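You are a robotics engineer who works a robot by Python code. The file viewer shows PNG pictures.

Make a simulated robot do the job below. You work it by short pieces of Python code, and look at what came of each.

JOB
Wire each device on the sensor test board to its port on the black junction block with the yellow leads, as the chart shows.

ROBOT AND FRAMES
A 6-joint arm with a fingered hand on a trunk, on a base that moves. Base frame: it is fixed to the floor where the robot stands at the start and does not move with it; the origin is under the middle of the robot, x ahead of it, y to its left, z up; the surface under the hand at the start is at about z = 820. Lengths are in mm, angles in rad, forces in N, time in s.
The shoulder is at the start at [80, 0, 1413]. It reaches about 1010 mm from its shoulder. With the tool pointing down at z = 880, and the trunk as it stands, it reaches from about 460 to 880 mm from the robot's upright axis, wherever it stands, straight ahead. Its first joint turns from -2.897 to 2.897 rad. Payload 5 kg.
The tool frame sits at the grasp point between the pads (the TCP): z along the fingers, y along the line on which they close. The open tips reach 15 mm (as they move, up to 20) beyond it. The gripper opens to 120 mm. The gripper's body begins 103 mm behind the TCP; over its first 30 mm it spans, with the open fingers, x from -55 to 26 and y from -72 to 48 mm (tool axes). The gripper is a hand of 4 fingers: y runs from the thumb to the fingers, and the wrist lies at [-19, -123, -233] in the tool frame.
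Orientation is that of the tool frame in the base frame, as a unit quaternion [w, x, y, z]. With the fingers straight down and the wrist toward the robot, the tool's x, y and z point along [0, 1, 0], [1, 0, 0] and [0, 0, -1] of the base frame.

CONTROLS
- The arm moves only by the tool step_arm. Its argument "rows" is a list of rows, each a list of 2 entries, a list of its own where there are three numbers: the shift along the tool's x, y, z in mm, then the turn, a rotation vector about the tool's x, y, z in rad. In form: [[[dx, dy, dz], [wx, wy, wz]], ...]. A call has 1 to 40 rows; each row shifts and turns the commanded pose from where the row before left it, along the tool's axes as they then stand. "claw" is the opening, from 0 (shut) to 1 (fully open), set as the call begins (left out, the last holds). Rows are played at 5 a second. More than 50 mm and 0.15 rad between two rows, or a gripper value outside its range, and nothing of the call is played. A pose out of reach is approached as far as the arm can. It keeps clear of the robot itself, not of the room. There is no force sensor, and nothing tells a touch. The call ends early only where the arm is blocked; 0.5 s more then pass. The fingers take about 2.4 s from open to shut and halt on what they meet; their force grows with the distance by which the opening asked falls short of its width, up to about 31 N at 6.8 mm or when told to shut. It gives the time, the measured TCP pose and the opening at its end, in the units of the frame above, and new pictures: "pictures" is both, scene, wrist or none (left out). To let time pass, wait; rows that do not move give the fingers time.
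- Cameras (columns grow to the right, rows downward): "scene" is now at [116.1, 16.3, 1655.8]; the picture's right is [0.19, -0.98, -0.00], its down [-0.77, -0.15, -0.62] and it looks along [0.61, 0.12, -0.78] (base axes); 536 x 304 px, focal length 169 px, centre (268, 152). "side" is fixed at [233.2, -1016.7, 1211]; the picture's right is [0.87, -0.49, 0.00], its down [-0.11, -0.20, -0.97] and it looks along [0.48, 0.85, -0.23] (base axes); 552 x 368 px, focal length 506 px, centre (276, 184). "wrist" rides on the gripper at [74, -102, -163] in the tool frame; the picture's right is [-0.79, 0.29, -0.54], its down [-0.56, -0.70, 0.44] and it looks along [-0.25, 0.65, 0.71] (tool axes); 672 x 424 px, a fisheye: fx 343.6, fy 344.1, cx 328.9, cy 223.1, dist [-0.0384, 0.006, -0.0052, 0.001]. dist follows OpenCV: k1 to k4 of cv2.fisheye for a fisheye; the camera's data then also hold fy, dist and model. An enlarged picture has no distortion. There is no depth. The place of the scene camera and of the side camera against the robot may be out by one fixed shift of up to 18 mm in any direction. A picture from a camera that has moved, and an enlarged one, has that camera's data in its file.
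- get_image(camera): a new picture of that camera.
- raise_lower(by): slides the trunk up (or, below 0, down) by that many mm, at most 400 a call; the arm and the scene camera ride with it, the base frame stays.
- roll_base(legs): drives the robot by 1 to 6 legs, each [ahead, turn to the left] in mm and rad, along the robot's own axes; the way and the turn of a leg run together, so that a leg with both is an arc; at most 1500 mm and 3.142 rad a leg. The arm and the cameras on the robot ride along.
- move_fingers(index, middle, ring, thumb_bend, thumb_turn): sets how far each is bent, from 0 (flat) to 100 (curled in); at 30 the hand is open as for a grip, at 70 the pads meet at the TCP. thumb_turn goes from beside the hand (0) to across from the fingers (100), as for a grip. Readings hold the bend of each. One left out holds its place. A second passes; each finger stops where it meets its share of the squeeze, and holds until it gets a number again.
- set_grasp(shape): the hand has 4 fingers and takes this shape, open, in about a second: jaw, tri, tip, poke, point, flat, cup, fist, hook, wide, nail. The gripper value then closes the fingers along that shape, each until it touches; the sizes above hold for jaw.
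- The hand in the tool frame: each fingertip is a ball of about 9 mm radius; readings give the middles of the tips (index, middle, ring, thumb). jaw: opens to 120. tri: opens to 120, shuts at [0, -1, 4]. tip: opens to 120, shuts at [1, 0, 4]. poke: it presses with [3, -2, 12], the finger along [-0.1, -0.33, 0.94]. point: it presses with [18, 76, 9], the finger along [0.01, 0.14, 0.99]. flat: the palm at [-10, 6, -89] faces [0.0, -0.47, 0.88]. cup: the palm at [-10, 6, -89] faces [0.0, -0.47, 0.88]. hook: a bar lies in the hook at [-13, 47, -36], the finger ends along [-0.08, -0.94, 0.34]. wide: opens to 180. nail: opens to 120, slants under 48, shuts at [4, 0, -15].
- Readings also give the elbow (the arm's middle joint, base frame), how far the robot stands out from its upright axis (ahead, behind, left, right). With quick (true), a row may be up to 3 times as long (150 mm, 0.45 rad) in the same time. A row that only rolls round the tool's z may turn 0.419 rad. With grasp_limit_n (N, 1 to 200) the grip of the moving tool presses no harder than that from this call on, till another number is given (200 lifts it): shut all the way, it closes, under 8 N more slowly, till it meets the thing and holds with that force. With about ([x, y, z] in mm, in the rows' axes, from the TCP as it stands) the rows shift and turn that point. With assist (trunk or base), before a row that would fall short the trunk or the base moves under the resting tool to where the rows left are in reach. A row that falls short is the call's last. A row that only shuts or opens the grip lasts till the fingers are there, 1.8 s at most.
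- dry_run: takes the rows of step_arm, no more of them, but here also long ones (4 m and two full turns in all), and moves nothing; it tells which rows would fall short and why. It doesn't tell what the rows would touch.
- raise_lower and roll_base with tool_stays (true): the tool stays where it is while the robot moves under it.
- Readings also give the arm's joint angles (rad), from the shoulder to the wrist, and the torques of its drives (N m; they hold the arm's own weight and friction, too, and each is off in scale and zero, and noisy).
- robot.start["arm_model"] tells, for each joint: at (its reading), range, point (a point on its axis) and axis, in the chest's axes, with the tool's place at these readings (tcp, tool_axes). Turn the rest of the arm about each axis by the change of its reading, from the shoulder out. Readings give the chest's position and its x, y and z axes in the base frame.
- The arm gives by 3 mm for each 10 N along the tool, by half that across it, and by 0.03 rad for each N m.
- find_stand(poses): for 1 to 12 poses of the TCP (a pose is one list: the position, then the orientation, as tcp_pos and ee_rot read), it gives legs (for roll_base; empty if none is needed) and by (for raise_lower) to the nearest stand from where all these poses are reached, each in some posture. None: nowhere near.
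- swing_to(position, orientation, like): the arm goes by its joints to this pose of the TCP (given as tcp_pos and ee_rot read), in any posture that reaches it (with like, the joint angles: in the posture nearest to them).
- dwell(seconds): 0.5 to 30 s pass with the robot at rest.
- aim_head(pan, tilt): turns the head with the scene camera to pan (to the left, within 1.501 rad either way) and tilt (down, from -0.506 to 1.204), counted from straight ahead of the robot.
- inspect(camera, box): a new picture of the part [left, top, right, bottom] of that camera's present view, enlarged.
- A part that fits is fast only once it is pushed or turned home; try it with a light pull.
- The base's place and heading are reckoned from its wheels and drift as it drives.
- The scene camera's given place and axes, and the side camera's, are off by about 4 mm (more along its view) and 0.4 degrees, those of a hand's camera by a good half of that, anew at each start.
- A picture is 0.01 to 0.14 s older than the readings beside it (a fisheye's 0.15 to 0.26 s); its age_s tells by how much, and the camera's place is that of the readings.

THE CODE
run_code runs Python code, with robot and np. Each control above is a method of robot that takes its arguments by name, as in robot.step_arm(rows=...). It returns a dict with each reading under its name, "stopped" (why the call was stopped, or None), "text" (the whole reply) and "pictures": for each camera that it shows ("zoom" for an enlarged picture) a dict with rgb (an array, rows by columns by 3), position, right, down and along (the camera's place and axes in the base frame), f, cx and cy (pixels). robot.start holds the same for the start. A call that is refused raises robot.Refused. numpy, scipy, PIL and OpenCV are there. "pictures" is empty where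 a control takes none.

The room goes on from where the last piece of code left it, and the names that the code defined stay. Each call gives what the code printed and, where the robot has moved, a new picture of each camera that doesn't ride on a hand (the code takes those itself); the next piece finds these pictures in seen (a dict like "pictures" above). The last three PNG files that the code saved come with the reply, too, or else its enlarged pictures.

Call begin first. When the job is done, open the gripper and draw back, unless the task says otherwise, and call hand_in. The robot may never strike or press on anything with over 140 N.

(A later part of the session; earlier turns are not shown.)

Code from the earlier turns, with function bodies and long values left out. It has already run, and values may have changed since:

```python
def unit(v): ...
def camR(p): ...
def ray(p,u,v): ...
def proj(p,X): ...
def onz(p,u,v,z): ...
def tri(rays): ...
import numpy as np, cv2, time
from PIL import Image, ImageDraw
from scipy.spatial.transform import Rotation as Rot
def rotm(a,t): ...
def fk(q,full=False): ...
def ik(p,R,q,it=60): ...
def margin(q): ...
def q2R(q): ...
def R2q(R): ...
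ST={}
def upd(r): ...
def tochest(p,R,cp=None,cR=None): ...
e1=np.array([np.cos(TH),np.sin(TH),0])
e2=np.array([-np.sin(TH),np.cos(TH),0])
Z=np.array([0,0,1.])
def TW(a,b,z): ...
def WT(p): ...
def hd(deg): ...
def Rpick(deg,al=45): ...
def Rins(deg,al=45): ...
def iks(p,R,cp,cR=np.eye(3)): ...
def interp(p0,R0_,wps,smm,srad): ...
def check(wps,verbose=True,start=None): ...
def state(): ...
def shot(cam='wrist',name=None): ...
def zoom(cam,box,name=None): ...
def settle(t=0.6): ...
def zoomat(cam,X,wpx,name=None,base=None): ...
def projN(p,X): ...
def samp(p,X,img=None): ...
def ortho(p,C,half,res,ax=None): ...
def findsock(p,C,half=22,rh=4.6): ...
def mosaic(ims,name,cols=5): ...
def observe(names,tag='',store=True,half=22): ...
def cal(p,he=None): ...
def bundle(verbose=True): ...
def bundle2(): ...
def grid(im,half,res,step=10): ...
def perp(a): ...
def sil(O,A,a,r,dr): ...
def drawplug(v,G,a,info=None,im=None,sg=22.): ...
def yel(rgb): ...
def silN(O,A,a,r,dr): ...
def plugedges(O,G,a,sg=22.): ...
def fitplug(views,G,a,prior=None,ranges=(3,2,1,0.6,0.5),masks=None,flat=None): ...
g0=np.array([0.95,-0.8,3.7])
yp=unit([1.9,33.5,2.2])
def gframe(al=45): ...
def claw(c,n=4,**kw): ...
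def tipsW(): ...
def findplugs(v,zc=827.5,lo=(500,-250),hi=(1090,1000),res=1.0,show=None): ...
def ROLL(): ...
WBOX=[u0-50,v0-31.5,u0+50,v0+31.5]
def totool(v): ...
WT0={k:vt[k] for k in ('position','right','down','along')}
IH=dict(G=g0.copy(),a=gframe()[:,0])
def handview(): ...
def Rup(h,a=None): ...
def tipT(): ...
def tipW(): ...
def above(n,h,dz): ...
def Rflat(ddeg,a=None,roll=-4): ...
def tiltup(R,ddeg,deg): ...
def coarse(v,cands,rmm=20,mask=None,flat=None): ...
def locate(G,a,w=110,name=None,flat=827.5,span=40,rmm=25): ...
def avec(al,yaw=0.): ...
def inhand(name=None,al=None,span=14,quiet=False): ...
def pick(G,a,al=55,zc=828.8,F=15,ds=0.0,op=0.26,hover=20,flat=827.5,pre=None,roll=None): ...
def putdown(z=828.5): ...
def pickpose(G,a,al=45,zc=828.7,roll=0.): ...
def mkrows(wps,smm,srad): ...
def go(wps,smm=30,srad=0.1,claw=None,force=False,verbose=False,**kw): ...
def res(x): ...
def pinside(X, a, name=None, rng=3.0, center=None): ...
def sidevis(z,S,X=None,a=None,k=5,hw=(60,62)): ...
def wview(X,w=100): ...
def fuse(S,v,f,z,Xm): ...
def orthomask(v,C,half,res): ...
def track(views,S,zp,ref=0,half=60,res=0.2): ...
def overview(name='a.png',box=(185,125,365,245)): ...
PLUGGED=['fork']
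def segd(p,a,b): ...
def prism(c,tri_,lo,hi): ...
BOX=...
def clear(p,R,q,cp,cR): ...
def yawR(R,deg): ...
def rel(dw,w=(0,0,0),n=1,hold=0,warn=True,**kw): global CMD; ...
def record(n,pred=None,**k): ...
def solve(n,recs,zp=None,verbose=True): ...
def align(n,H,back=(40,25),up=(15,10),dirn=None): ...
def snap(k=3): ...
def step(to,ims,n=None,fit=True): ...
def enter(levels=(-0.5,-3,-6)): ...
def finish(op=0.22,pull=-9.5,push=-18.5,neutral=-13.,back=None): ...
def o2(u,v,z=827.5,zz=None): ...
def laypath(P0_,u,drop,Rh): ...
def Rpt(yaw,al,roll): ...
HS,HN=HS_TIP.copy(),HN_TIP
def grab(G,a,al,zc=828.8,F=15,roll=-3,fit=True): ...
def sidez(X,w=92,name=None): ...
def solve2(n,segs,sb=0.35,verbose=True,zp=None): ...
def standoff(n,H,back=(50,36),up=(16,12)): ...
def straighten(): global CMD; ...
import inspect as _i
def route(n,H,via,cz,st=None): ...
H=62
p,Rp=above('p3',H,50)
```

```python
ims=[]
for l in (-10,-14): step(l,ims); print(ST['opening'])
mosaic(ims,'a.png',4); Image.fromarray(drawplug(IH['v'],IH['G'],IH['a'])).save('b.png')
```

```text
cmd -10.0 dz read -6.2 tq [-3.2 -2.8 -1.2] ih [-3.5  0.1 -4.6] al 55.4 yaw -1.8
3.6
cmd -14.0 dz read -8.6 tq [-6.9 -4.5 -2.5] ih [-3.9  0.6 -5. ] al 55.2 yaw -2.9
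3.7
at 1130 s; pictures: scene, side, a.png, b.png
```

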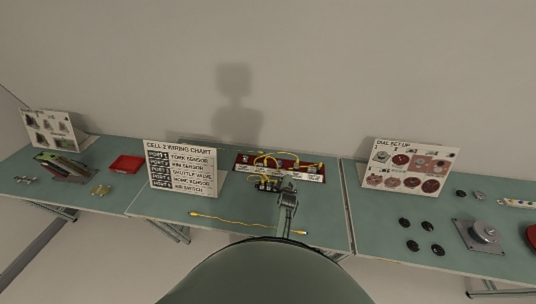

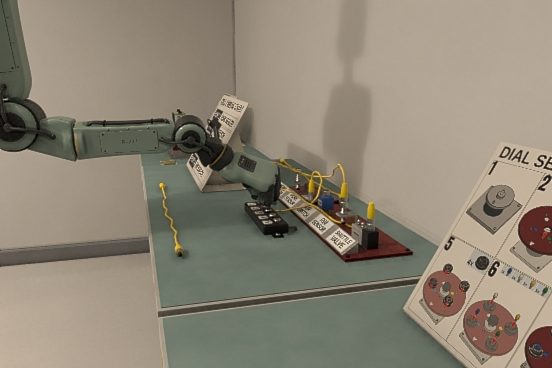

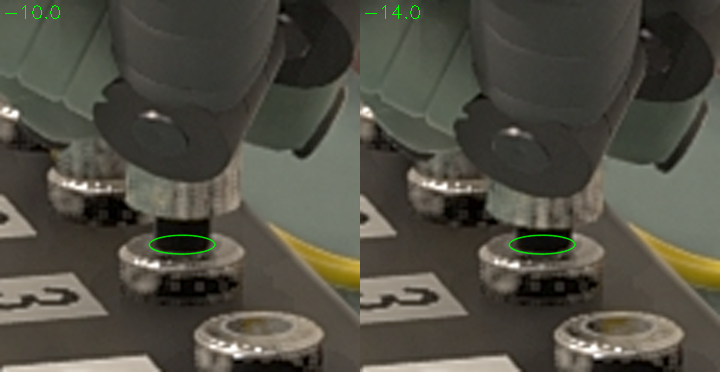

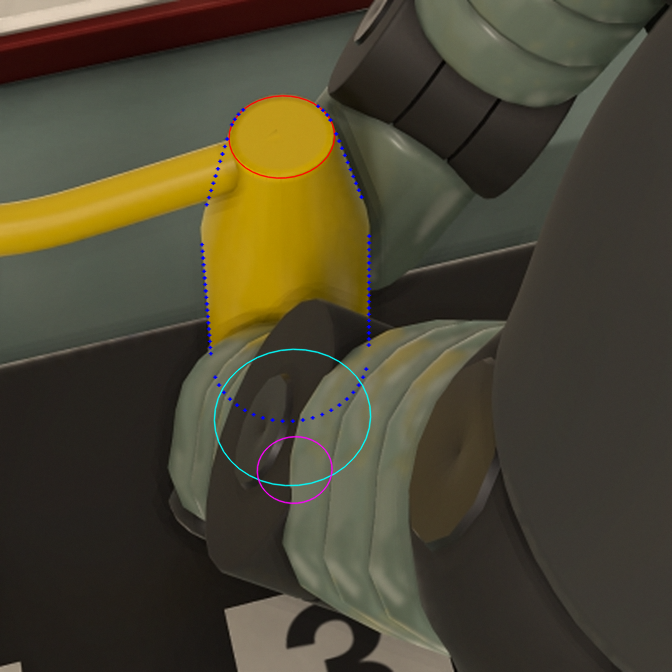

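```python
ims=[]
for l in (-17.5,-20.5): step(l,ims); print(ST['opening'])
mosaic(ims,'a.png',4)
```

```text
cmd -17.5 dz read -10.3 tq [-7.4 -6.8 -3.1] ih [-4.2  0.4 -5. ] al 55.2 yaw -2.8
3.9
cmd -20.5 dz read -13.4 tq [-6.8 -6.  -2.8] ih [-4.3 -0.  -4.9] al 55.2 yaw -1.9
4.7
at 1133 s; pictures: scene, side, a.png
```

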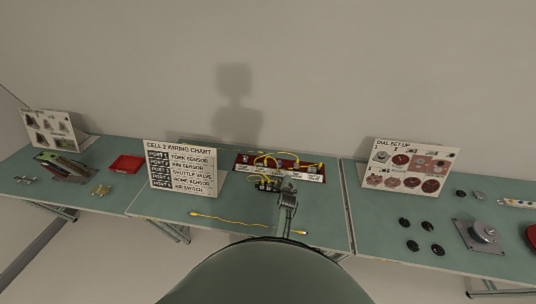

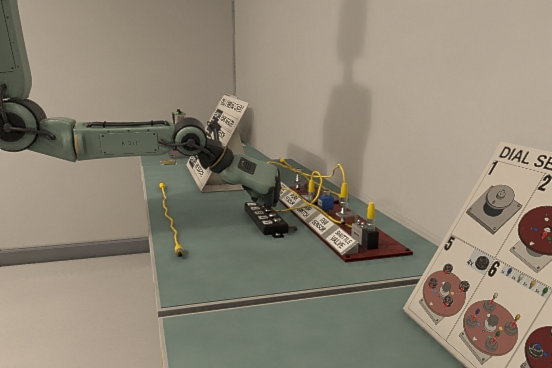

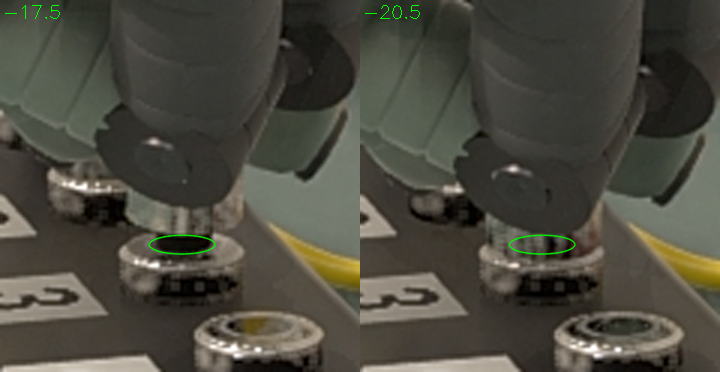

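```python
ims=[]; step(-22,ims)
finish(pull=-11.5,push=-21.5,neutral=-14.5)
SC=overview('b.png'); print(PLUGGED); print(state())
```

```text
cmd -22.0 dz read -13.6 tq [-7.  -6.5 -3. ] ih [-4.4 -0.2 -4.9] al 54.8 yaw -2.1
cmd -11.5 dz read -12.1 tq [-0.5 -0.5 -0.2] ih [-2.4 -0.8 -3.9] al 55.7 yaw 1.2
cmd -21.5 dz read -13.1 tq [-6.3 -5.8 -2.5] ih [-3.9 -1.1 -4.8] al 54.9 yaw -0.1
cmd -14.5 dz read -13.9 tq [-3.5 -3.1 -1.4] ih [-3.9 -1.1 -4.8] al 54.9 yaw -0.1
['fork', 'p1', 'rim', 'p2', 'shut', 'p3']
t 1147.0 TCP(table) [738.4 143.4 941.5] open 25.8 q [ 0.227 -0.089  1.892  0.278 -0.981  0.482] chest z 1490.1 tips [0.7, 23.3, 4.6] [0.5, -23.9, 4.2]
None
at 1147 s; pictures: scene, side, a.png, b.png
```

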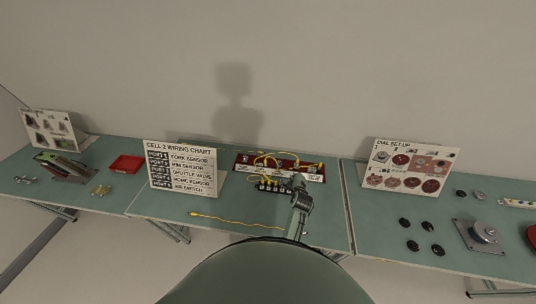

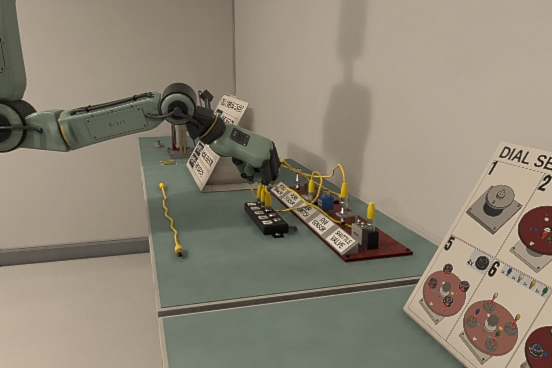

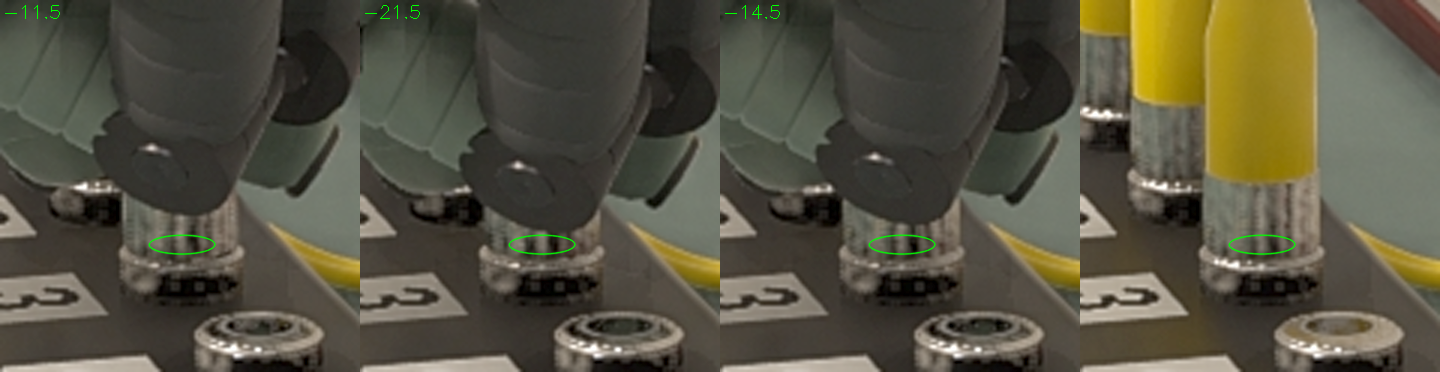

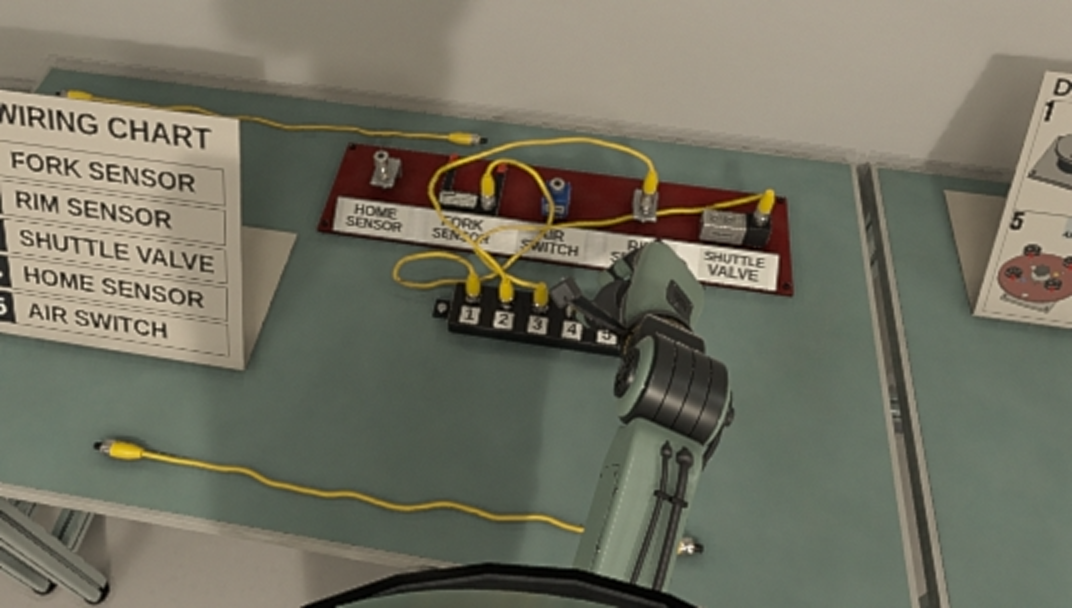

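```python
rel(120*Z,n=6)
GE=TW(1034.6,337,827.5); aE=hd(-90)
for cz in (1150,1220,1290):
  for al in (-30,-15,0,15,25,35,45):
    p,R=pickpose(GE,aE,al=al,roll=-4)
    cp=ST['cp'].copy(); cp[2]=cz
    q,e=ik(*tochest(p,R,cp),np.array([-0.5,1.0,0.8,0,-1.2,0.]))
    c=clear(p,R,q,cp,ST['cR'])
    print(cz,al,'e %.4f'%e,np.round(q,2),'marg %.2f'%margin(q).min(),{k:v for k,v in c.items() if v[0]<45})
```

```text
1150 -30 e 0.0000 [-0.08  0.96  0.95  0.33 -1.22  0.33] marg 0.79 {'table': (-2, 'idx'), 'wall': (10, 'idxK'), 'parts': (6, 'board:thb'), 'sock': (41, 'p3:fore')}
1150 -15 e 0.0000 [-0.16  1.01  0.93  0.08 -1.28  0.3 ] marg 0.73 {'table': (-2, 'idx'), 'wall': (9, 'idxK'), 'parts': (6, 'board:thb')}
1150 0 e 0.0000 [-0.24  1.07  0.85 -0.18 -1.3   0.27] marg 0.71 {'table': (-2, 'idx'), 'wall': (9, 'idxK'), 'parts': (6, 'board:thb')}
1150 15 e 0.0000 [-0.32  1.13  0.7  -0.43 -1.28  0.26] marg 0.66 {'table': (-1, 'idx'), 'wall': (9, 'idxK'), 'parts': (6, 'board:thb')}
1150 25 e 0.0000 [-0.37  1.2   0.53 -0.61 -1.23  0.29] marg 0.49 {'table': (-1, 'idx'), 'wall': (10, 'idxK'), 'parts': (6, 'board:thb'), 'sock': (39, 'home:cam')}
1150 35 e 0.0371 [-0.41  1.34  0.17 -0.81 -1.14  0.41] marg 0.14 {'table': (-1, 'idx'), 'wall': (10, 'idxK'), 'parts': (6, 'board:thb'), 'sock': (34, 'home:thb3')}
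1150 45 e 0.0761 [-0.45  1.34  0.11 -0.97 -1.16  0.43] marg 0.07 {'table': (-1, 'idx'), 'wall': (11, 'idxK'), 'chart': (26, 'fore2'), 'parts': (6, 'board:thb'), 'sock': (24, 'home:palm2')}
1220 -30 e 0.0000 [-0.08  0.92  0.83  0.36 -1.07  0.27] marg 0.79 {'table': (-2, 'idx'), 'wall': (10, 'idxK'), 'parts': (6, 'board:thb'), 'sock': (44, 'fork:thb3')}
1220 -15 e 0.0000 [-0.16  0.96  0.82  0.08 -1.12  0.29] marg 0.79 {'table': (-2, 'idx'), 'wall': (9, 'idxK'), 'parts': (6, 'board:thb')}
1220 0 e 0.0000 [-0.24  1.02  0.74 -0.19 -1.15  0.3 ] marg 0.71 {'table': (-2, 'idx'), 'wall': (9, 'idxK'), 'parts': (6, 'board:thb')}
1220 15 e 0.0000 [-0.32  1.11  0.55 -0.46 -1.12  0.34] marg 0.51 {'table': (-1, 'idx'), 'wall': (9, 'idxK'), 'parts': (6, 'board:thb')}
1220 25 e 0.0346 [-0.37  1.28  0.13 -0.7  -0.99  0.5 ] marg 0.09 {'table': (-1, 'idx'), 'wall': (10, 'idxK'), 'parts': (6, 'board:thb'), 'sock': (39, 'home:cam')}
1220 35 e 0.0695 [-0.41  1.3   0.05 -0.86 -1.02  0.53] marg 0.01 {'table': (-1, 'idx'), 'wall': (10, 'idxK'), 'parts': (6, 'board:thb'), 'sock': (34, 'home:thb3')}
1220 45 e 0.1215 [-0.45  1.28  0.04 -0.99 -1.08  0.53] marg 0.00 {'table': (-1, 'idx'), 'wall': (11, 'idxK'), 'chart': (29, 'wrist'), 'parts': (6, 'board:thb'), 'sock': (24, 'home:palm2')}
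1290 -30 e 0.0000 [-0.08  0.94  0.59  0.42 -0.86  0.17] marg 0.56 {'table': (-2, 'idx'), 'wall': (10, 'idxK'), 'parts': (6, 'board:thb'), 'sock': (44, 'fork:thb3')}
1290 -15 e 0.0000 [-0.16  0.96  0.62  0.09 -0.92  0.27] marg 0.58 {'table': (-2, 'idx'), 'wall': (9, 'idxK'), 'parts': (6, 'board:thb')}
1290 0 e 0.0000 [-0.24  1.03  0.51 -0.21 -0.93  0.35] marg 0.47 {'table': (-2, 'idx'), 'wall': (9, 'idxK'), 'parts': (6, 'board:thb')}
1290 15 e 0.0338 [-0.32  1.1   0.37 -0.5  -0.95  0.43] marg 0.33 {'table': (-1, 'idx'), 'wall': (9, 'idxK'), 'parts': (6, 'board:thb')}
1290 25 e 0.0645 [-0.36  1.02  0.51 -0.65 -1.04  0.41] marg 0.47 {'table': (-1, 'idx'), 'wall': (10, 'idxK'), 'parts': (6, 'board:thb'), 'sock': (39, 'home:cam')}
1290 35 e 0.1340 [-0.41  1.27 -0.06 -0.9  -0.91  0.64] marg -0.10 {'table': (-1, 'idx'), 'wall': (10, 'idxK'), 'parts': (6, 'board:thb'), 'sock': (34, 'home:thb3')}
1290 45 e 0.1896 [-0.45  1.24 -0.05 -1.02 -1.    0.63] marg -0.09 {'table': (-1, 'idx'), 'wall': (11, 'idxK'), 'chart': (29, 'wrist'), 'parts': (6, 'board:thb'), 'sock': (24, 'home:palm2')}
at 1149 s; pictures: scene, side
```

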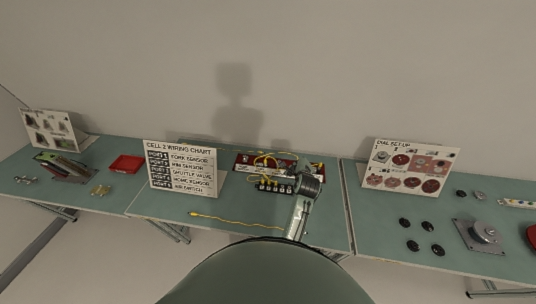

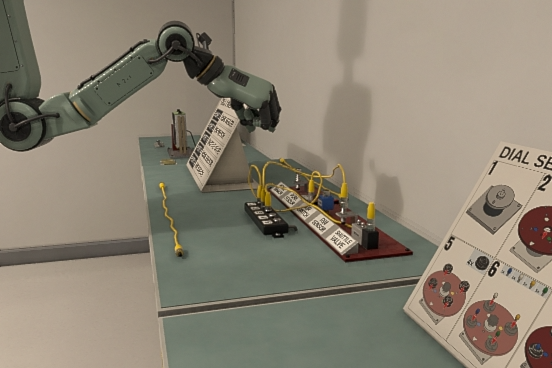

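```python
r=upd(robot.set_grasp(shape='nail')); 
print(r['text'][:1200])
ims=[]
for c in (0.4,0.3,0.25,0.2,0.125,0.05):
    claw(c,n=6); settle(0.5); print(c); state()
    if c in (0.25,0.125): ims.append(zoom('side',(225,85,317,146))['rgb']); ims.append(cv2.resize(shot('wrist')['rgb'],(552,368)))
mosaic(ims,'a.png',2)
```

```text
time_s: 1149.5
tcp_pos: [751.3, -21.8, 1062.8]
ee_rot: [-0.105, 0.883, 0.364, 0.277]
opening: 116.4
shape: nail
bend: [30.0, 93.0, 95.0, 26.0, 99.0]
fingertips: [[1.1, 67.0, 3.8], [-12.3, -4.6, -56.0], [-33.2, -7.7, -65.9], [0.5, -69.0, 3.0]]
joint angles: [0.229, 0.0, 0.0, 2.168, 0.237, -1.335, 0.581]
joint torques: [0.15, 12.28, 0.75, 9.08, 0.36, 2.07, -0.07]
elbow: [288.7, 97.4, 1081.7]
trunk travel left (down, up): [-769.0, 71.0]
robot x, y, heading: [176.3, 136.9, -0.236]
stands out: [671.0, 296.0, 338.0, 338.0]
chest position: [175.4, 133.9, 1490.1]
chest axes: [[0.9728, -0.2318, 0.0], [0.2318, 0.9728, 0.0], [0.0, 0.0, 1.0]]
head pan, tilt: [0.15, 0.85]
0.4
t 1152.3 TCP(table) [ 738.1  142.6 1062.8] open 48.1 q [ 0.229  0.     2.168  0.237 -1.335  0.581] chest z 1490.1 tips [2.7, 32.9, -15.3] [2.0, -33.5, -16.2]
0.3
t 1154.8 TCP(table) [ 738.1  142.6 1062.8] open 37.1 q [ 0.229  0.     2.168  0.237 -1.335  0.581] chest z 1490.1 tips [2.6, 27.0, -15.1] [3.4, -28.4, -17.4]
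0.25
t 1157.3 TCP(table) [ 738.1  142.6 1062.8] open 29.7 q [ 0.229  0.     2.168  0.237 -1.335  0.581] chest z 1490.1 tips [3.1, 23.8, -14.0] [2.7, -24.4, -15.7]
0.2
t 1159.5 TCP(table) [ 738.1  142.6 1062.8] open 23.8 q [ 0.229  0.     2.168  0.237 -1.335  0.581] chest z 1490.1 tips [4.2, 21.0, -14.6] [3.2, -22.3, -16.6]
0.125
t 1162.4 TCP(table) [ 738.1  142.6 1062.8] open 15.7 q [ 0.229  0.     2.168  0.237 -1.335  0.581] chest z 1490.1 tips [3.9, 16.7, -15.3] [2.7, -17.9, -15.1]
0.05
t 1164.8 TCP(table) [ 738.1  142.6 1062.8] open 6.6 q [ 0.229  0.     2.168  0.237 -1.335  0.581] chest z 1490.1 tips [6.0, 12.4, -14.3] [2.7, -13.0, -17.1]
at 1165 s; pictures: scene, side, a.png
```

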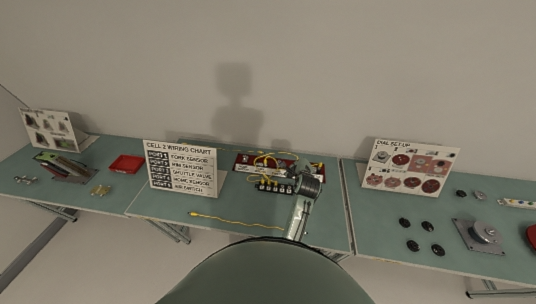

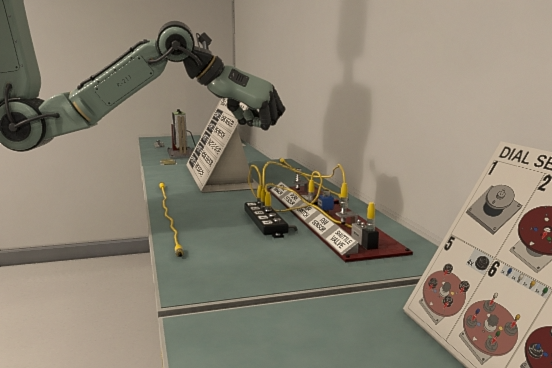

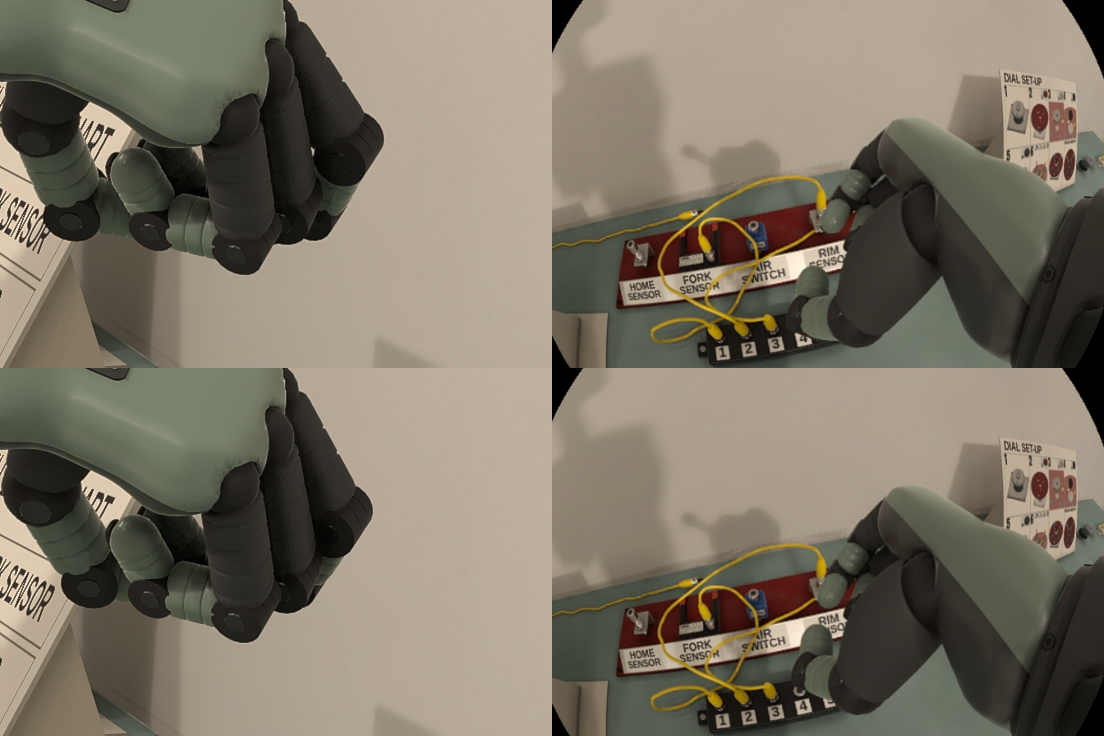

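```python
GB=TW(535,46,827.5); aB=hd(-92)
def dry(wps):
    for s in (30,50,80,120,200):
        dr=mkrows(wps,s,s/300.)
        if len(dr)<=40: break
    t=robot.dry_run(rows=dr); return t.get('would fall short','OK') if isinstance(t,dict) else t
for al in (0,-10,-20,-30,-40):
    p,R=pickpose(GB,aB,al=al,roll=0); p=p-15*Z
    w=[(TW(650,0,1000),Rpick(-92,-30)),(p+80*Z,R),(p,R)]
    print(al,end=' '); c=check(w); print('   ',str(dry(w))[:300])
```

```text
0 check: err 0.000 jump 0.12 |q6|min 0.93 margin [2.1  0.75 0.41 2.08 0.32 2.3 ] q [ 0.63 -0.39  1.91  0.44 -0.93 -0.71] {'table': (-10, 'idx')}
    row 12, 13, 14, 15 (row 12: the arm would meet the robot's body; short by 26.0 mm and 0.087 rad; the last pose is in reach with the trunk moved by -250.0 mm; with assist the robot looks for a place from which the rows are in reach)
-10 check: err 0.000 jump 0.12 |q6|min 1.10 margin [2.09 0.81 0.41 2.08 0.32 2.22] q [ 0.76 -0.33  1.85  0.61 -1.1  -0.78] {'table': (-10, 'idx')}
    row 12, 13, 14, 15 (row 12: the arm would meet the robot's body; short by 6.0 mm and 0.017 rad; the last pose is in reach with the trunk moved by 50.0 mm; with assist the robot looks for a place from which the rows are in reach)
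-20 check: err 0.000 jump 0.12 |q6|min 1.25 margin [2.   0.88 0.41 2.08 0.32 2.19] q [ 0.86 -0.26  1.76  0.74 -1.25 -0.81] {'table': (-10, 'idx')}
    OK
-30 check: err 0.000 jump 0.12 |q6|min 1.35 margin [1.92 0.94 0.41 2.02 0.32 2.19] q [ 0.94 -0.19  1.64  0.84 -1.37 -0.81] {'table': (-10, 'idx')}
    OK
-40 check: err 0.000 jump 0.12 |q6|min 1.35 margin [1.86 1.01 0.41 1.93 0.32 2.2 ] q [ 1.   -0.11  1.49  0.93 -1.48 -0.8 ] {'table': (-10, 'idx')}
    OK
at 1165 s; pictures: scene, side
```

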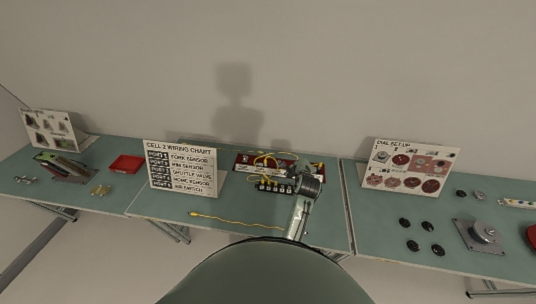

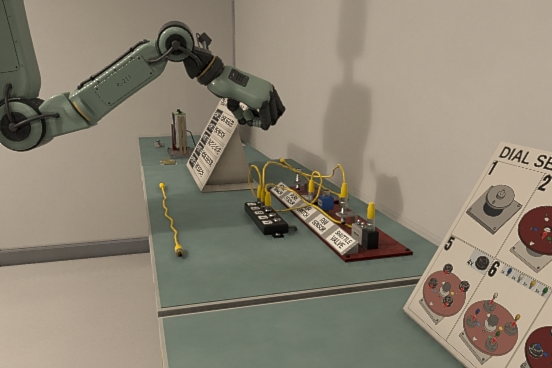

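```python
for n,s in zip(HN,HS): print(n,np.round(s,0))
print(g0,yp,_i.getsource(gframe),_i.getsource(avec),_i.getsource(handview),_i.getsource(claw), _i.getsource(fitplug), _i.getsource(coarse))
print(BOX)
```

```text
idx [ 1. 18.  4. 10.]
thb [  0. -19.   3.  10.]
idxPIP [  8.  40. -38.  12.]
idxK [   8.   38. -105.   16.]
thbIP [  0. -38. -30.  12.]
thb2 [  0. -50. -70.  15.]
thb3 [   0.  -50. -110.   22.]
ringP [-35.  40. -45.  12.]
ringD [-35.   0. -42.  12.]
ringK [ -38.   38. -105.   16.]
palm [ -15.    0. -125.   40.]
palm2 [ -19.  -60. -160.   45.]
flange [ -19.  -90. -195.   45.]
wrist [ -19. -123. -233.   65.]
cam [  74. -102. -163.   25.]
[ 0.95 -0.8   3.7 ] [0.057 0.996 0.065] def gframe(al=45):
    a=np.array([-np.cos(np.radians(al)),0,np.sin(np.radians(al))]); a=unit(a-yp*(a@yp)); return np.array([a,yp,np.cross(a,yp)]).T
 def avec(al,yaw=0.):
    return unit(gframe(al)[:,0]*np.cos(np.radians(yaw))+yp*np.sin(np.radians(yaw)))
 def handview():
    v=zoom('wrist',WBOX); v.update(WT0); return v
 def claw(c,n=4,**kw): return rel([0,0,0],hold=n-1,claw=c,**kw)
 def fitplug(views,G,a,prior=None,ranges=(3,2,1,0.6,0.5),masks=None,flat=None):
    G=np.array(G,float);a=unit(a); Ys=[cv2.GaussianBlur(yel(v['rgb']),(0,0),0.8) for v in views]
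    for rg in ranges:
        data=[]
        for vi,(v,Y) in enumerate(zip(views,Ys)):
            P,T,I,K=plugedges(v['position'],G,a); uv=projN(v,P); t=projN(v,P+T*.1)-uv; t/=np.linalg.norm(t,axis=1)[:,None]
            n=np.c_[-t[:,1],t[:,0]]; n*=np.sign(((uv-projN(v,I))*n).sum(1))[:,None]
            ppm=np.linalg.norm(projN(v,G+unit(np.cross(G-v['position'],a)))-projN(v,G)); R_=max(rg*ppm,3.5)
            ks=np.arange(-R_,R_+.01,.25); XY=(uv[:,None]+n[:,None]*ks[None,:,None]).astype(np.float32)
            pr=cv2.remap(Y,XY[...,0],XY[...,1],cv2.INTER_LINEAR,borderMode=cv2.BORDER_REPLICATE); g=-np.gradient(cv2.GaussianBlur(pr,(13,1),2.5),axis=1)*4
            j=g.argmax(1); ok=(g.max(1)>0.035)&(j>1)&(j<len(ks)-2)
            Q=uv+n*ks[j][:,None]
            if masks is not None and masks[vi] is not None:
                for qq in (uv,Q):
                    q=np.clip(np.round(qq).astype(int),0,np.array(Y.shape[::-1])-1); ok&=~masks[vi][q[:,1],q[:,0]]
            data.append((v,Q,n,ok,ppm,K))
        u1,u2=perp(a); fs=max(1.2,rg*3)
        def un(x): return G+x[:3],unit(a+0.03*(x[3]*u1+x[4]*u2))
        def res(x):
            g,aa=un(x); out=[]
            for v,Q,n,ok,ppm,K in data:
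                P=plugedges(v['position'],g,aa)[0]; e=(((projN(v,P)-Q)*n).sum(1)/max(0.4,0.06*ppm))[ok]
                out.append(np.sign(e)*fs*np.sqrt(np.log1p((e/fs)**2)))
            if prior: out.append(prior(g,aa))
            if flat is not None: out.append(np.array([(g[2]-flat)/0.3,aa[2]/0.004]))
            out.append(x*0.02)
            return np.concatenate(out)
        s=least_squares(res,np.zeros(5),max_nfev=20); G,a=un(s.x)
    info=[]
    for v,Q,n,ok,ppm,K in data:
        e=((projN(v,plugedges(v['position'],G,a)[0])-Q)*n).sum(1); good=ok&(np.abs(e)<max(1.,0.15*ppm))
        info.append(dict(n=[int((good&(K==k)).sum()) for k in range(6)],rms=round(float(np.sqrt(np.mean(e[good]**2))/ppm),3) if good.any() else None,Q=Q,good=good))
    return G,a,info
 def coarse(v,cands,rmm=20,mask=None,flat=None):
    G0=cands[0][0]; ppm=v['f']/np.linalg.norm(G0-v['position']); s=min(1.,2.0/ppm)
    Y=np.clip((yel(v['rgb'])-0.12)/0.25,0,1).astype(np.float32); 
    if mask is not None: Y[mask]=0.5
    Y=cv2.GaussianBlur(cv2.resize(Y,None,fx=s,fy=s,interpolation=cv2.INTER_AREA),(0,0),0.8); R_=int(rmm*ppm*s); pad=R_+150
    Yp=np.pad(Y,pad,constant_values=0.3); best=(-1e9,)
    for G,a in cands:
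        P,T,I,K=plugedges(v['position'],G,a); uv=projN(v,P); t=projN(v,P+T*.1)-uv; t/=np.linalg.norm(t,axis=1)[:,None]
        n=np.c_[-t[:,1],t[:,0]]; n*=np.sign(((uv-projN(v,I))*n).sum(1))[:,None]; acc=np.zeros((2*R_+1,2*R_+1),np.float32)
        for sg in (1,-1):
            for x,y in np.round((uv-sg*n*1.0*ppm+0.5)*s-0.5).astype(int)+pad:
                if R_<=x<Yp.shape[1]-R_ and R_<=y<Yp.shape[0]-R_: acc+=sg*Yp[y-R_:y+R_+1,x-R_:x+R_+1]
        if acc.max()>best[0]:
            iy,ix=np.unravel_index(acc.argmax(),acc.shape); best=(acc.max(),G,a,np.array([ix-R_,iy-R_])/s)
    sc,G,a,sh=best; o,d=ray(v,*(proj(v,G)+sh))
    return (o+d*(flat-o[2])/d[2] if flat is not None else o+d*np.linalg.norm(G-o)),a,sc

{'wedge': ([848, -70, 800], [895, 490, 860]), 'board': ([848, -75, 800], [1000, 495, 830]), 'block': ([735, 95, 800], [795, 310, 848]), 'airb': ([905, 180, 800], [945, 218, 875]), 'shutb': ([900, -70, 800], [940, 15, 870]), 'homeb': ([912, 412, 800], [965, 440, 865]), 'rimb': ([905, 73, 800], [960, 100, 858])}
at 1165 s; pictures: none, as the robot has not moved
```

```python
NT=np.array([3.3,-0.4,-15.3])
def nailpose(G,a,al=0,zc=829.,roll=0.):
    d=unit([a[0],a[1],0]); deg=np.degrees(np.arctan2(d@e2,d@e1)); R=Rot.from_rotvec(d*np.radians(roll)).as_matrix()@Rpick(deg,al)
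    return np.array([G[0],G[1],zc])-R@NT,R
p,R=nailpose(GB,aB,-20)
go([(TW(650,0,1000),Rpick(-92,-30)),(p+55*Z,R)],claw=0.25,grasp_limit_n=5,verbose=True); settle(0.8)
G,a,im,inf=locate(GB,aB,name='a.png'); Image.fromarray(shot('wrist')['rgb']).save('b.png'); state()
```

```text
check: err 0.000 jump 0.12 |q6|min 1.35 margin [2.03 0.91 0.41 2.08 0.32 2.29] q [ 0.84 -0.24  1.91  0.68 -1.43 -0.71] {'table': (35, 'idx')}
plug [539.9  64.5 827.5] dir -101.9 sc 33 [0, 1, 0, 5, 4, 0] 0.072
t 1168.7 TCP(table) [535.8  47.  868.4] open 30.0 q [ 0.838 -0.232  1.901  0.688 -1.435 -0.71 ] chest z 1490.1 tips [2.7, 24.7, -15.4] [2.5, -25.5, -17.1]
at 1169 s; pictures: scene, side, a.png, b.png
```

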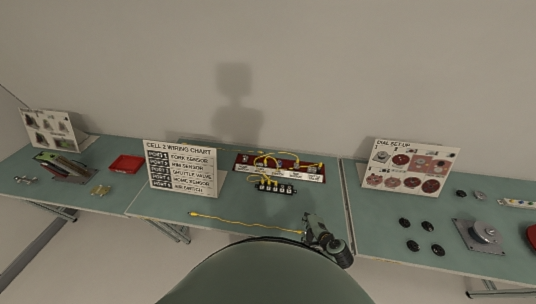

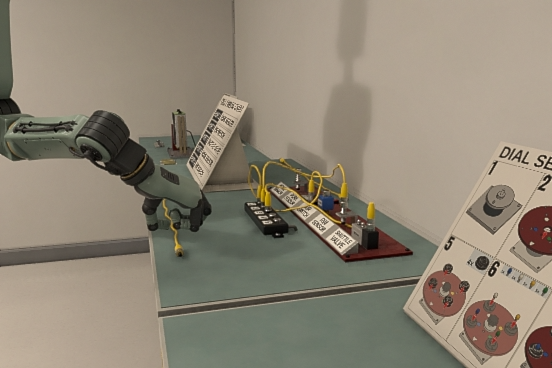

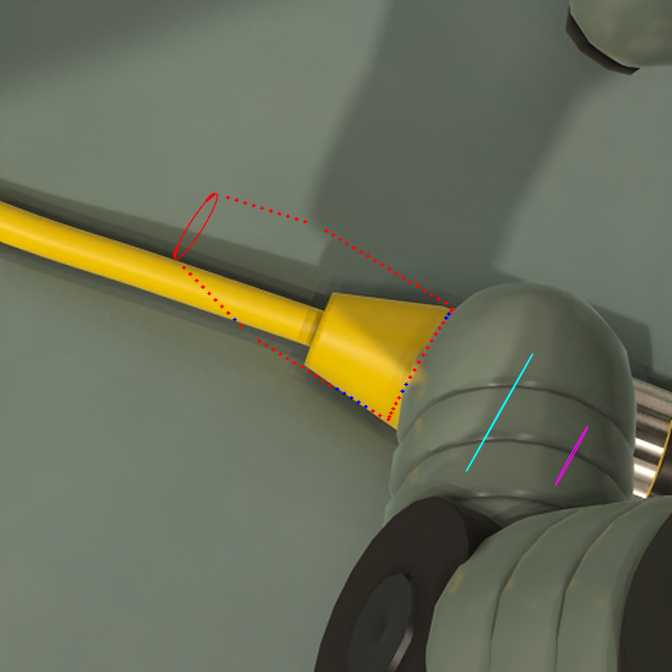

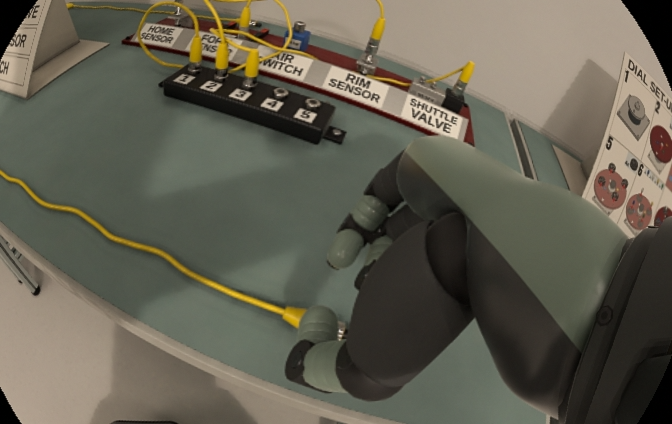

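```python
rel(-45*e2-20*Z,n=5); settle(0.8)
G,a,im,inf=locate(GB,aB,name='a.png'); state()
```

```text
plug [536.8  45.7 828.2] dir -91.3 sc 77 [10, 10, 18, 18, 21, 8] 0.065
t 1170.9 TCP(table) [536.3   2.8 848.3] open 30.0 q [ 0.93  -0.143  1.763  0.707 -1.457 -0.813] chest z 1490.1 tips [2.7, 24.7, -15.4] [2.5, -25.5, -17.1]
at 1171 s; pictures: scene, side, a.png
```

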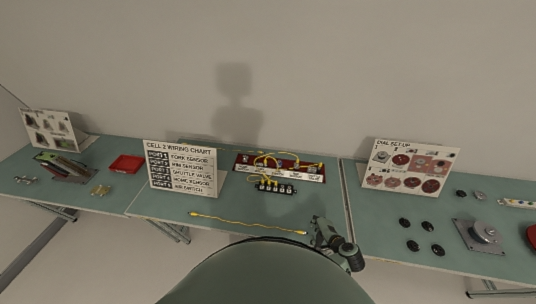

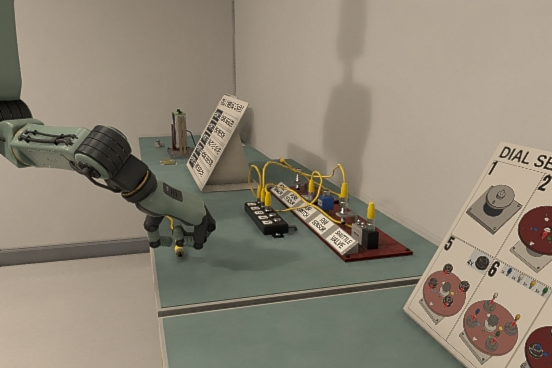

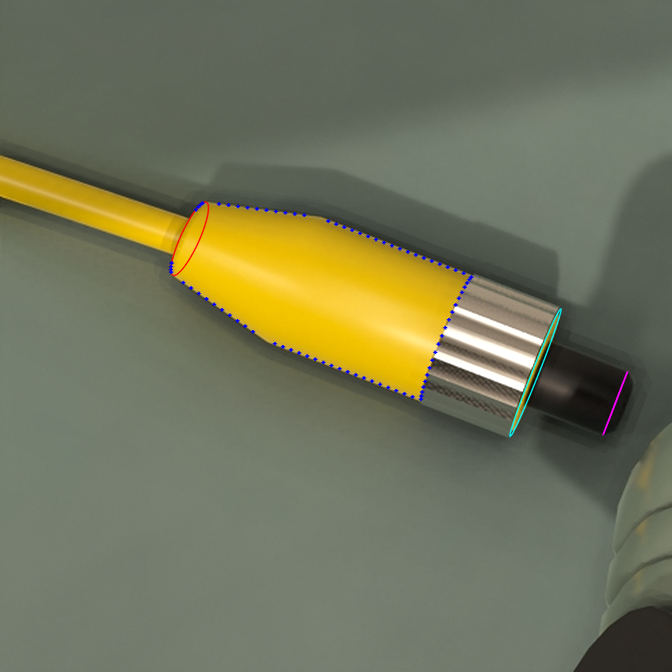

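```python
p,R=nailpose(G,a,-20)
go([(p+25*Z,R),(p+6*Z,R)],smm=8); settle(0.8)
t0=np.array(ST['joint torques']); print(np.round(tipsW(),1).tolist())
ims=[sidez(G,w=60)['rgb']]
for k in range(4):
    rel(-2*Z,n=2); settle(0.6); print(k,np.round(tipsW(),1).tolist(),np.round(np.array(ST['joint torques'])-t0,1))
    dt=np.array(ST['joint torques'])-t0
    if dt[3]<-1.2: break
ims.append(sidez(G,w=60)['rgb']); mosaic(ims,'a.png',2); Image.fromarray(zoomat('wrist',G,160,None,cal(shot('wrist')))['rgb']).save('b.png')
```

```text
check: err 0.000 jump 0.06 |q6|min 1.33 margin [1.96 0.93 0.76 2.16 0.58 2.19] q [ 0.83 -0.22  1.75  0.7  -1.33 -0.81] {'table': (-10, 'idx')}
Traceback (most recent call last):
  File "code160", line 2, in <module>
    go([(p+25*Z,R),(p+6*Z,R)],smm=8); settle(0.8)
    ~~^^^^^^^^^^^^^^^^^^^^^^^^^^^^^^
  File "code55", line 7, in go
    check(wps); raise RuntimeError('path refused by my check')
                ^^^^^^^^^^^^^^^^^^^^^^^^^^^^^^^^^^^^^^^^^^^^^^
RuntimeError: path refused by my check
at 1171 s; pictures: none, as the robot has not moved
```

```python
HS_TIP=np.array(HS,float).copy(); HS_NAIL=HS_TIP.copy()
HS_NAIL[0]=[3,24,-15,10]; HS_NAIL[1]=[3,-24,-16,10]; HS_NAIL[2]=[8,58,-50,12]; HS_NAIL[4]=[0,-48,-30,12]; HS_NAIL[5]=[0,-58,-70,15]
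HS=HS_NAIL
p,R=nailpose(G,a,-20)
go([(p+25*Z,R),(p+6*Z,R)],smm=8); settle(0.8)
t0=np.array(ST['joint torques']); print(np.round(tipsW(),1).tolist())
ims=[sidez(G,w=60)['rgb']]
for k in range(4):
    rel(-2*Z,n=2); settle(0.6); print(k,np.round(tipsW(),1).tolist(),np.round(np.array(ST['joint torques'])-t0,1))
    dt=np.array(ST['joint torques'])-t0
    if dt[3]<-1.2: break
ims.append(sidez(G,w=60)['rgb']); mosaic(ims,'a.png',2); Image.fromarray(zoomat('wrist',G,160,None,cal(shot('wrist')))['rgb']).save('b.png')
```

```text
[[561.3, 45.0, 835.1], [511.1, 45.3, 836.6]]
0 [[562.1, 45.9, 832.8], [511.9, 46.2, 834.3]] [-0.4  0.1 -0.7  0.1  0.  -0.1  0. ]
1 [[560.9, 43.7, 830.4], [510.7, 44.0, 831.9]] [-0.6 -0.4 -0.1 -0.5 -0.1  0.1 -0. ]
2 [[560.6, 45.7, 829.7], [511.1, 44.5, 830.8]] [-0.4 -0.7 -0.  -1.3 -0.5  0.1 -0. ]
at 1178 s; pictures: scene, side, a.png, b.png
```

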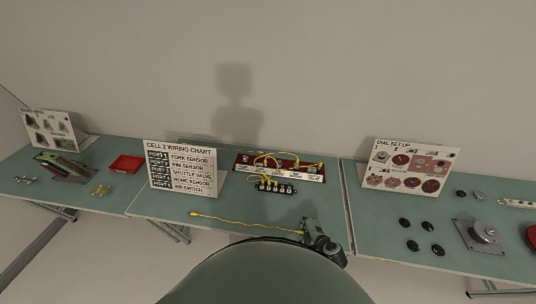

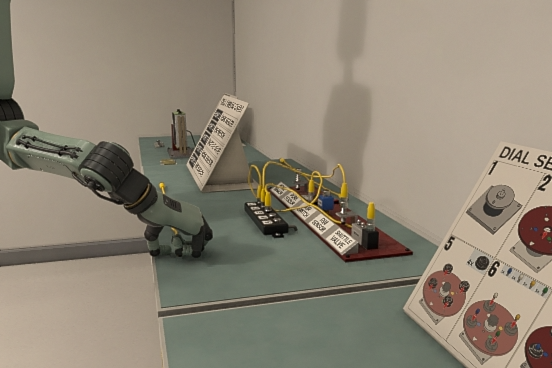

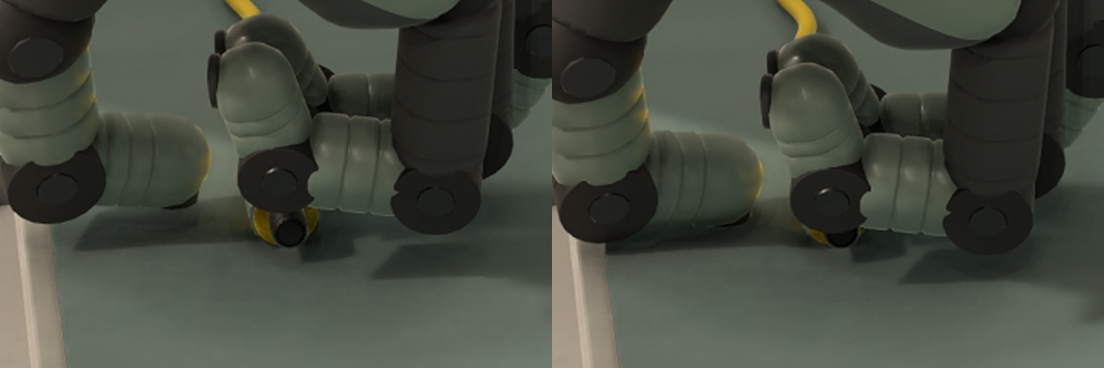

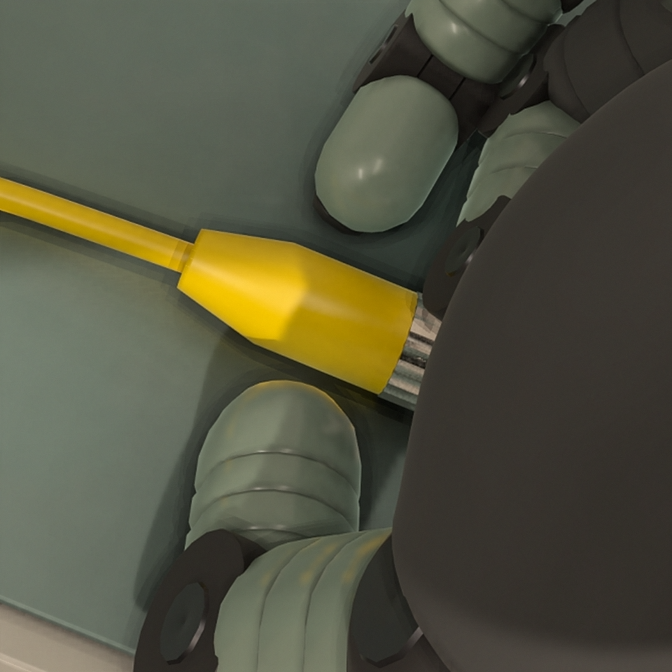

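```python
claw(0.0,n=12,grasp_limit_n=5); settle(0.5); state()
i0=zoomat('wrist',G,130,None,cal(shot('wrist')))['rgb']
rel(8*Z,n=2); settle(0.6); state()
i1=zoomat('wrist',G+8*Z,130,None,cal(shot('wrist')))['rgb']
i2=sidez(G+8*Z,w=60)['rgb']
mosaic([i0,i1,i2],'a.png',3)
```

```text
t 1180.9 TCP(table) [536.3  47.4 813.6] open 9.2 q [ 0.833 -0.215  1.73   0.702 -1.319 -0.82 ] chest z 1490.1 tips [6.2, 10.7, -14.9] [3.7, -19.7, -16.8]
t 1182.4 TCP(table) [537.   48.3 820.2] open 8.5 q [ 0.831 -0.216  1.752  0.698 -1.333 -0.806] chest z 1490.1 tips [4.2, 10.6, -13.8] [3.5, -18.2, -16.4]
at 1182 s; pictures: scene, side
```

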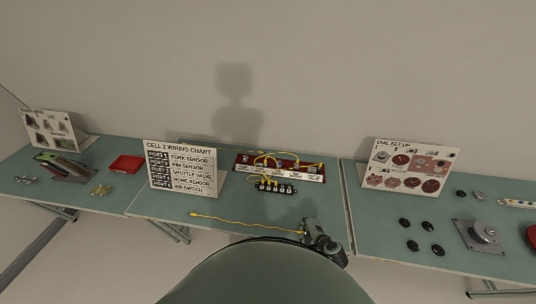

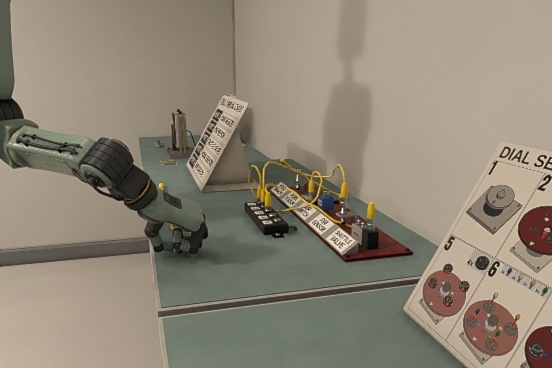

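```python
mosaic([cv2.resize(i0,(500,500)),cv2.resize(i1,(500,500))],'a.png',2); Image.fromarray(i2).save('b.png')
```

```text
at 1182 s; pictures: a.png, b.png
```

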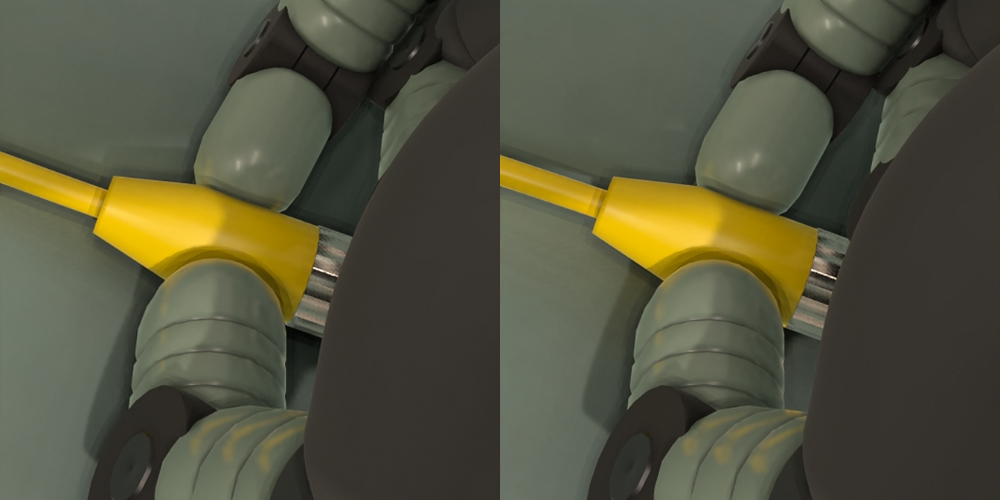

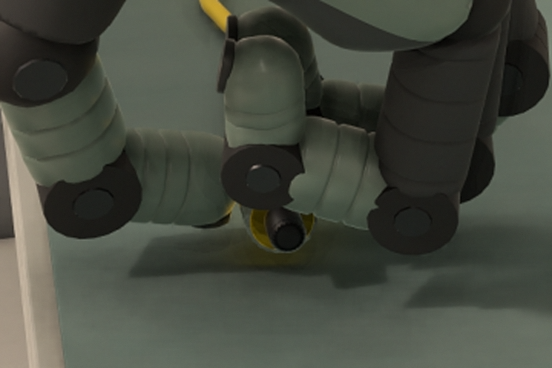

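```python
NH={'G':NT+np.array([0,-3,2.]),'a':ST['R'].T@a}
def nailview():
    v=zoom('wrist',(255,235,385,365)); v.update(position=WT0['position']); return v
print(WT0.keys(),WBOX)
def nailfit(name=None,span=10):
    Gw=ST['p']+ST['R']@NH['G']; aw=ST['R']@NH['a']
    v=cal(zoomat('wrist',Gw,130,None,cal(shot('wrist')))); y=ST['R'][:,1]
    G_,a_,sc=coarse(v,[(Gw,rotm(y,np.radians(t))@aw) for t in np.arange(-span,span+1,2)],5)
    tp=np.array(ST['fingertips']); ym=(tp[0,1]+tp[3,1])/2
    pr=lambda g,a:np.array([((g-ST['p'])@y-ym)/0.5,(a@y)/0.08])
    G_,a_,inf=fitplug([v],G_,a_,prior=pr,ranges=(1.5,1,1,0.6,0.5))
    NH['G']=ST['R'].T@(G_-ST['p']); NH['a']=ST['R'].T@a_
    print('nail G',np.round(NH['G'],1),'alpha %.1f yaw %.1f'%(np.degrees(np.arctan2(NH['a'][2],-NH['a'][0])),np.degrees(np.arcsin(NH['a'][1]))),inf[0]['n'],inf[0]['rms'],'open',ST['opening'],tp[[0,3]].tolist())
    im=drawplug(v,G_,a_,inf[0])
    if name: Image.fromarray(im).save(name)
    return im
i0=nailfit()
rel(20*Z+15*e1,n=4); settle(0.6); nailfit()
rel(-30*e2,n=4); rel(30*e2,n=4); rel(15*Z,n=2); rel(-15*Z,n=2); settle(5); i1=nailfit()
mosaic([cv2.resize(i0,(500,500)),cv2.resize(i1,(500,500))],'a.png',2)
```

```text
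dict_keys(['position', 'right', 'down', 'along']) [np.float64(267.59851647845494), np.float64(267.4571138607762), np.float64(367.59851647845494), np.float64(330.4571138607762)]
nail G [  2.7  -0.8 -12.7] alpha -20.2 yaw 2.5 [10, 10, 18, 0, 21, 8] 0.043 open 8.5 [[4.2, 10.6, -13.8], [3.5, -18.2, -16.4]]
nail G [  2.8  -1.8 -12.2] alpha -20.2 yaw 2.7 [10, 10, 18, 0, 21, 8] 0.035 open 8.5 [[4.2, 10.6, -13.8], [3.5, -18.2, -16.4]]
nail G [  1.5  -2.1 -11.5] alpha -20.3 yaw 2.7 [10, 10, 18, 0, 21, 8] 0.039 open 8.5 [[4.2, 10.6, -13.8], [3.5, -18.2, -16.4]]
at 1193 s; pictures: scene, side, a.png
```

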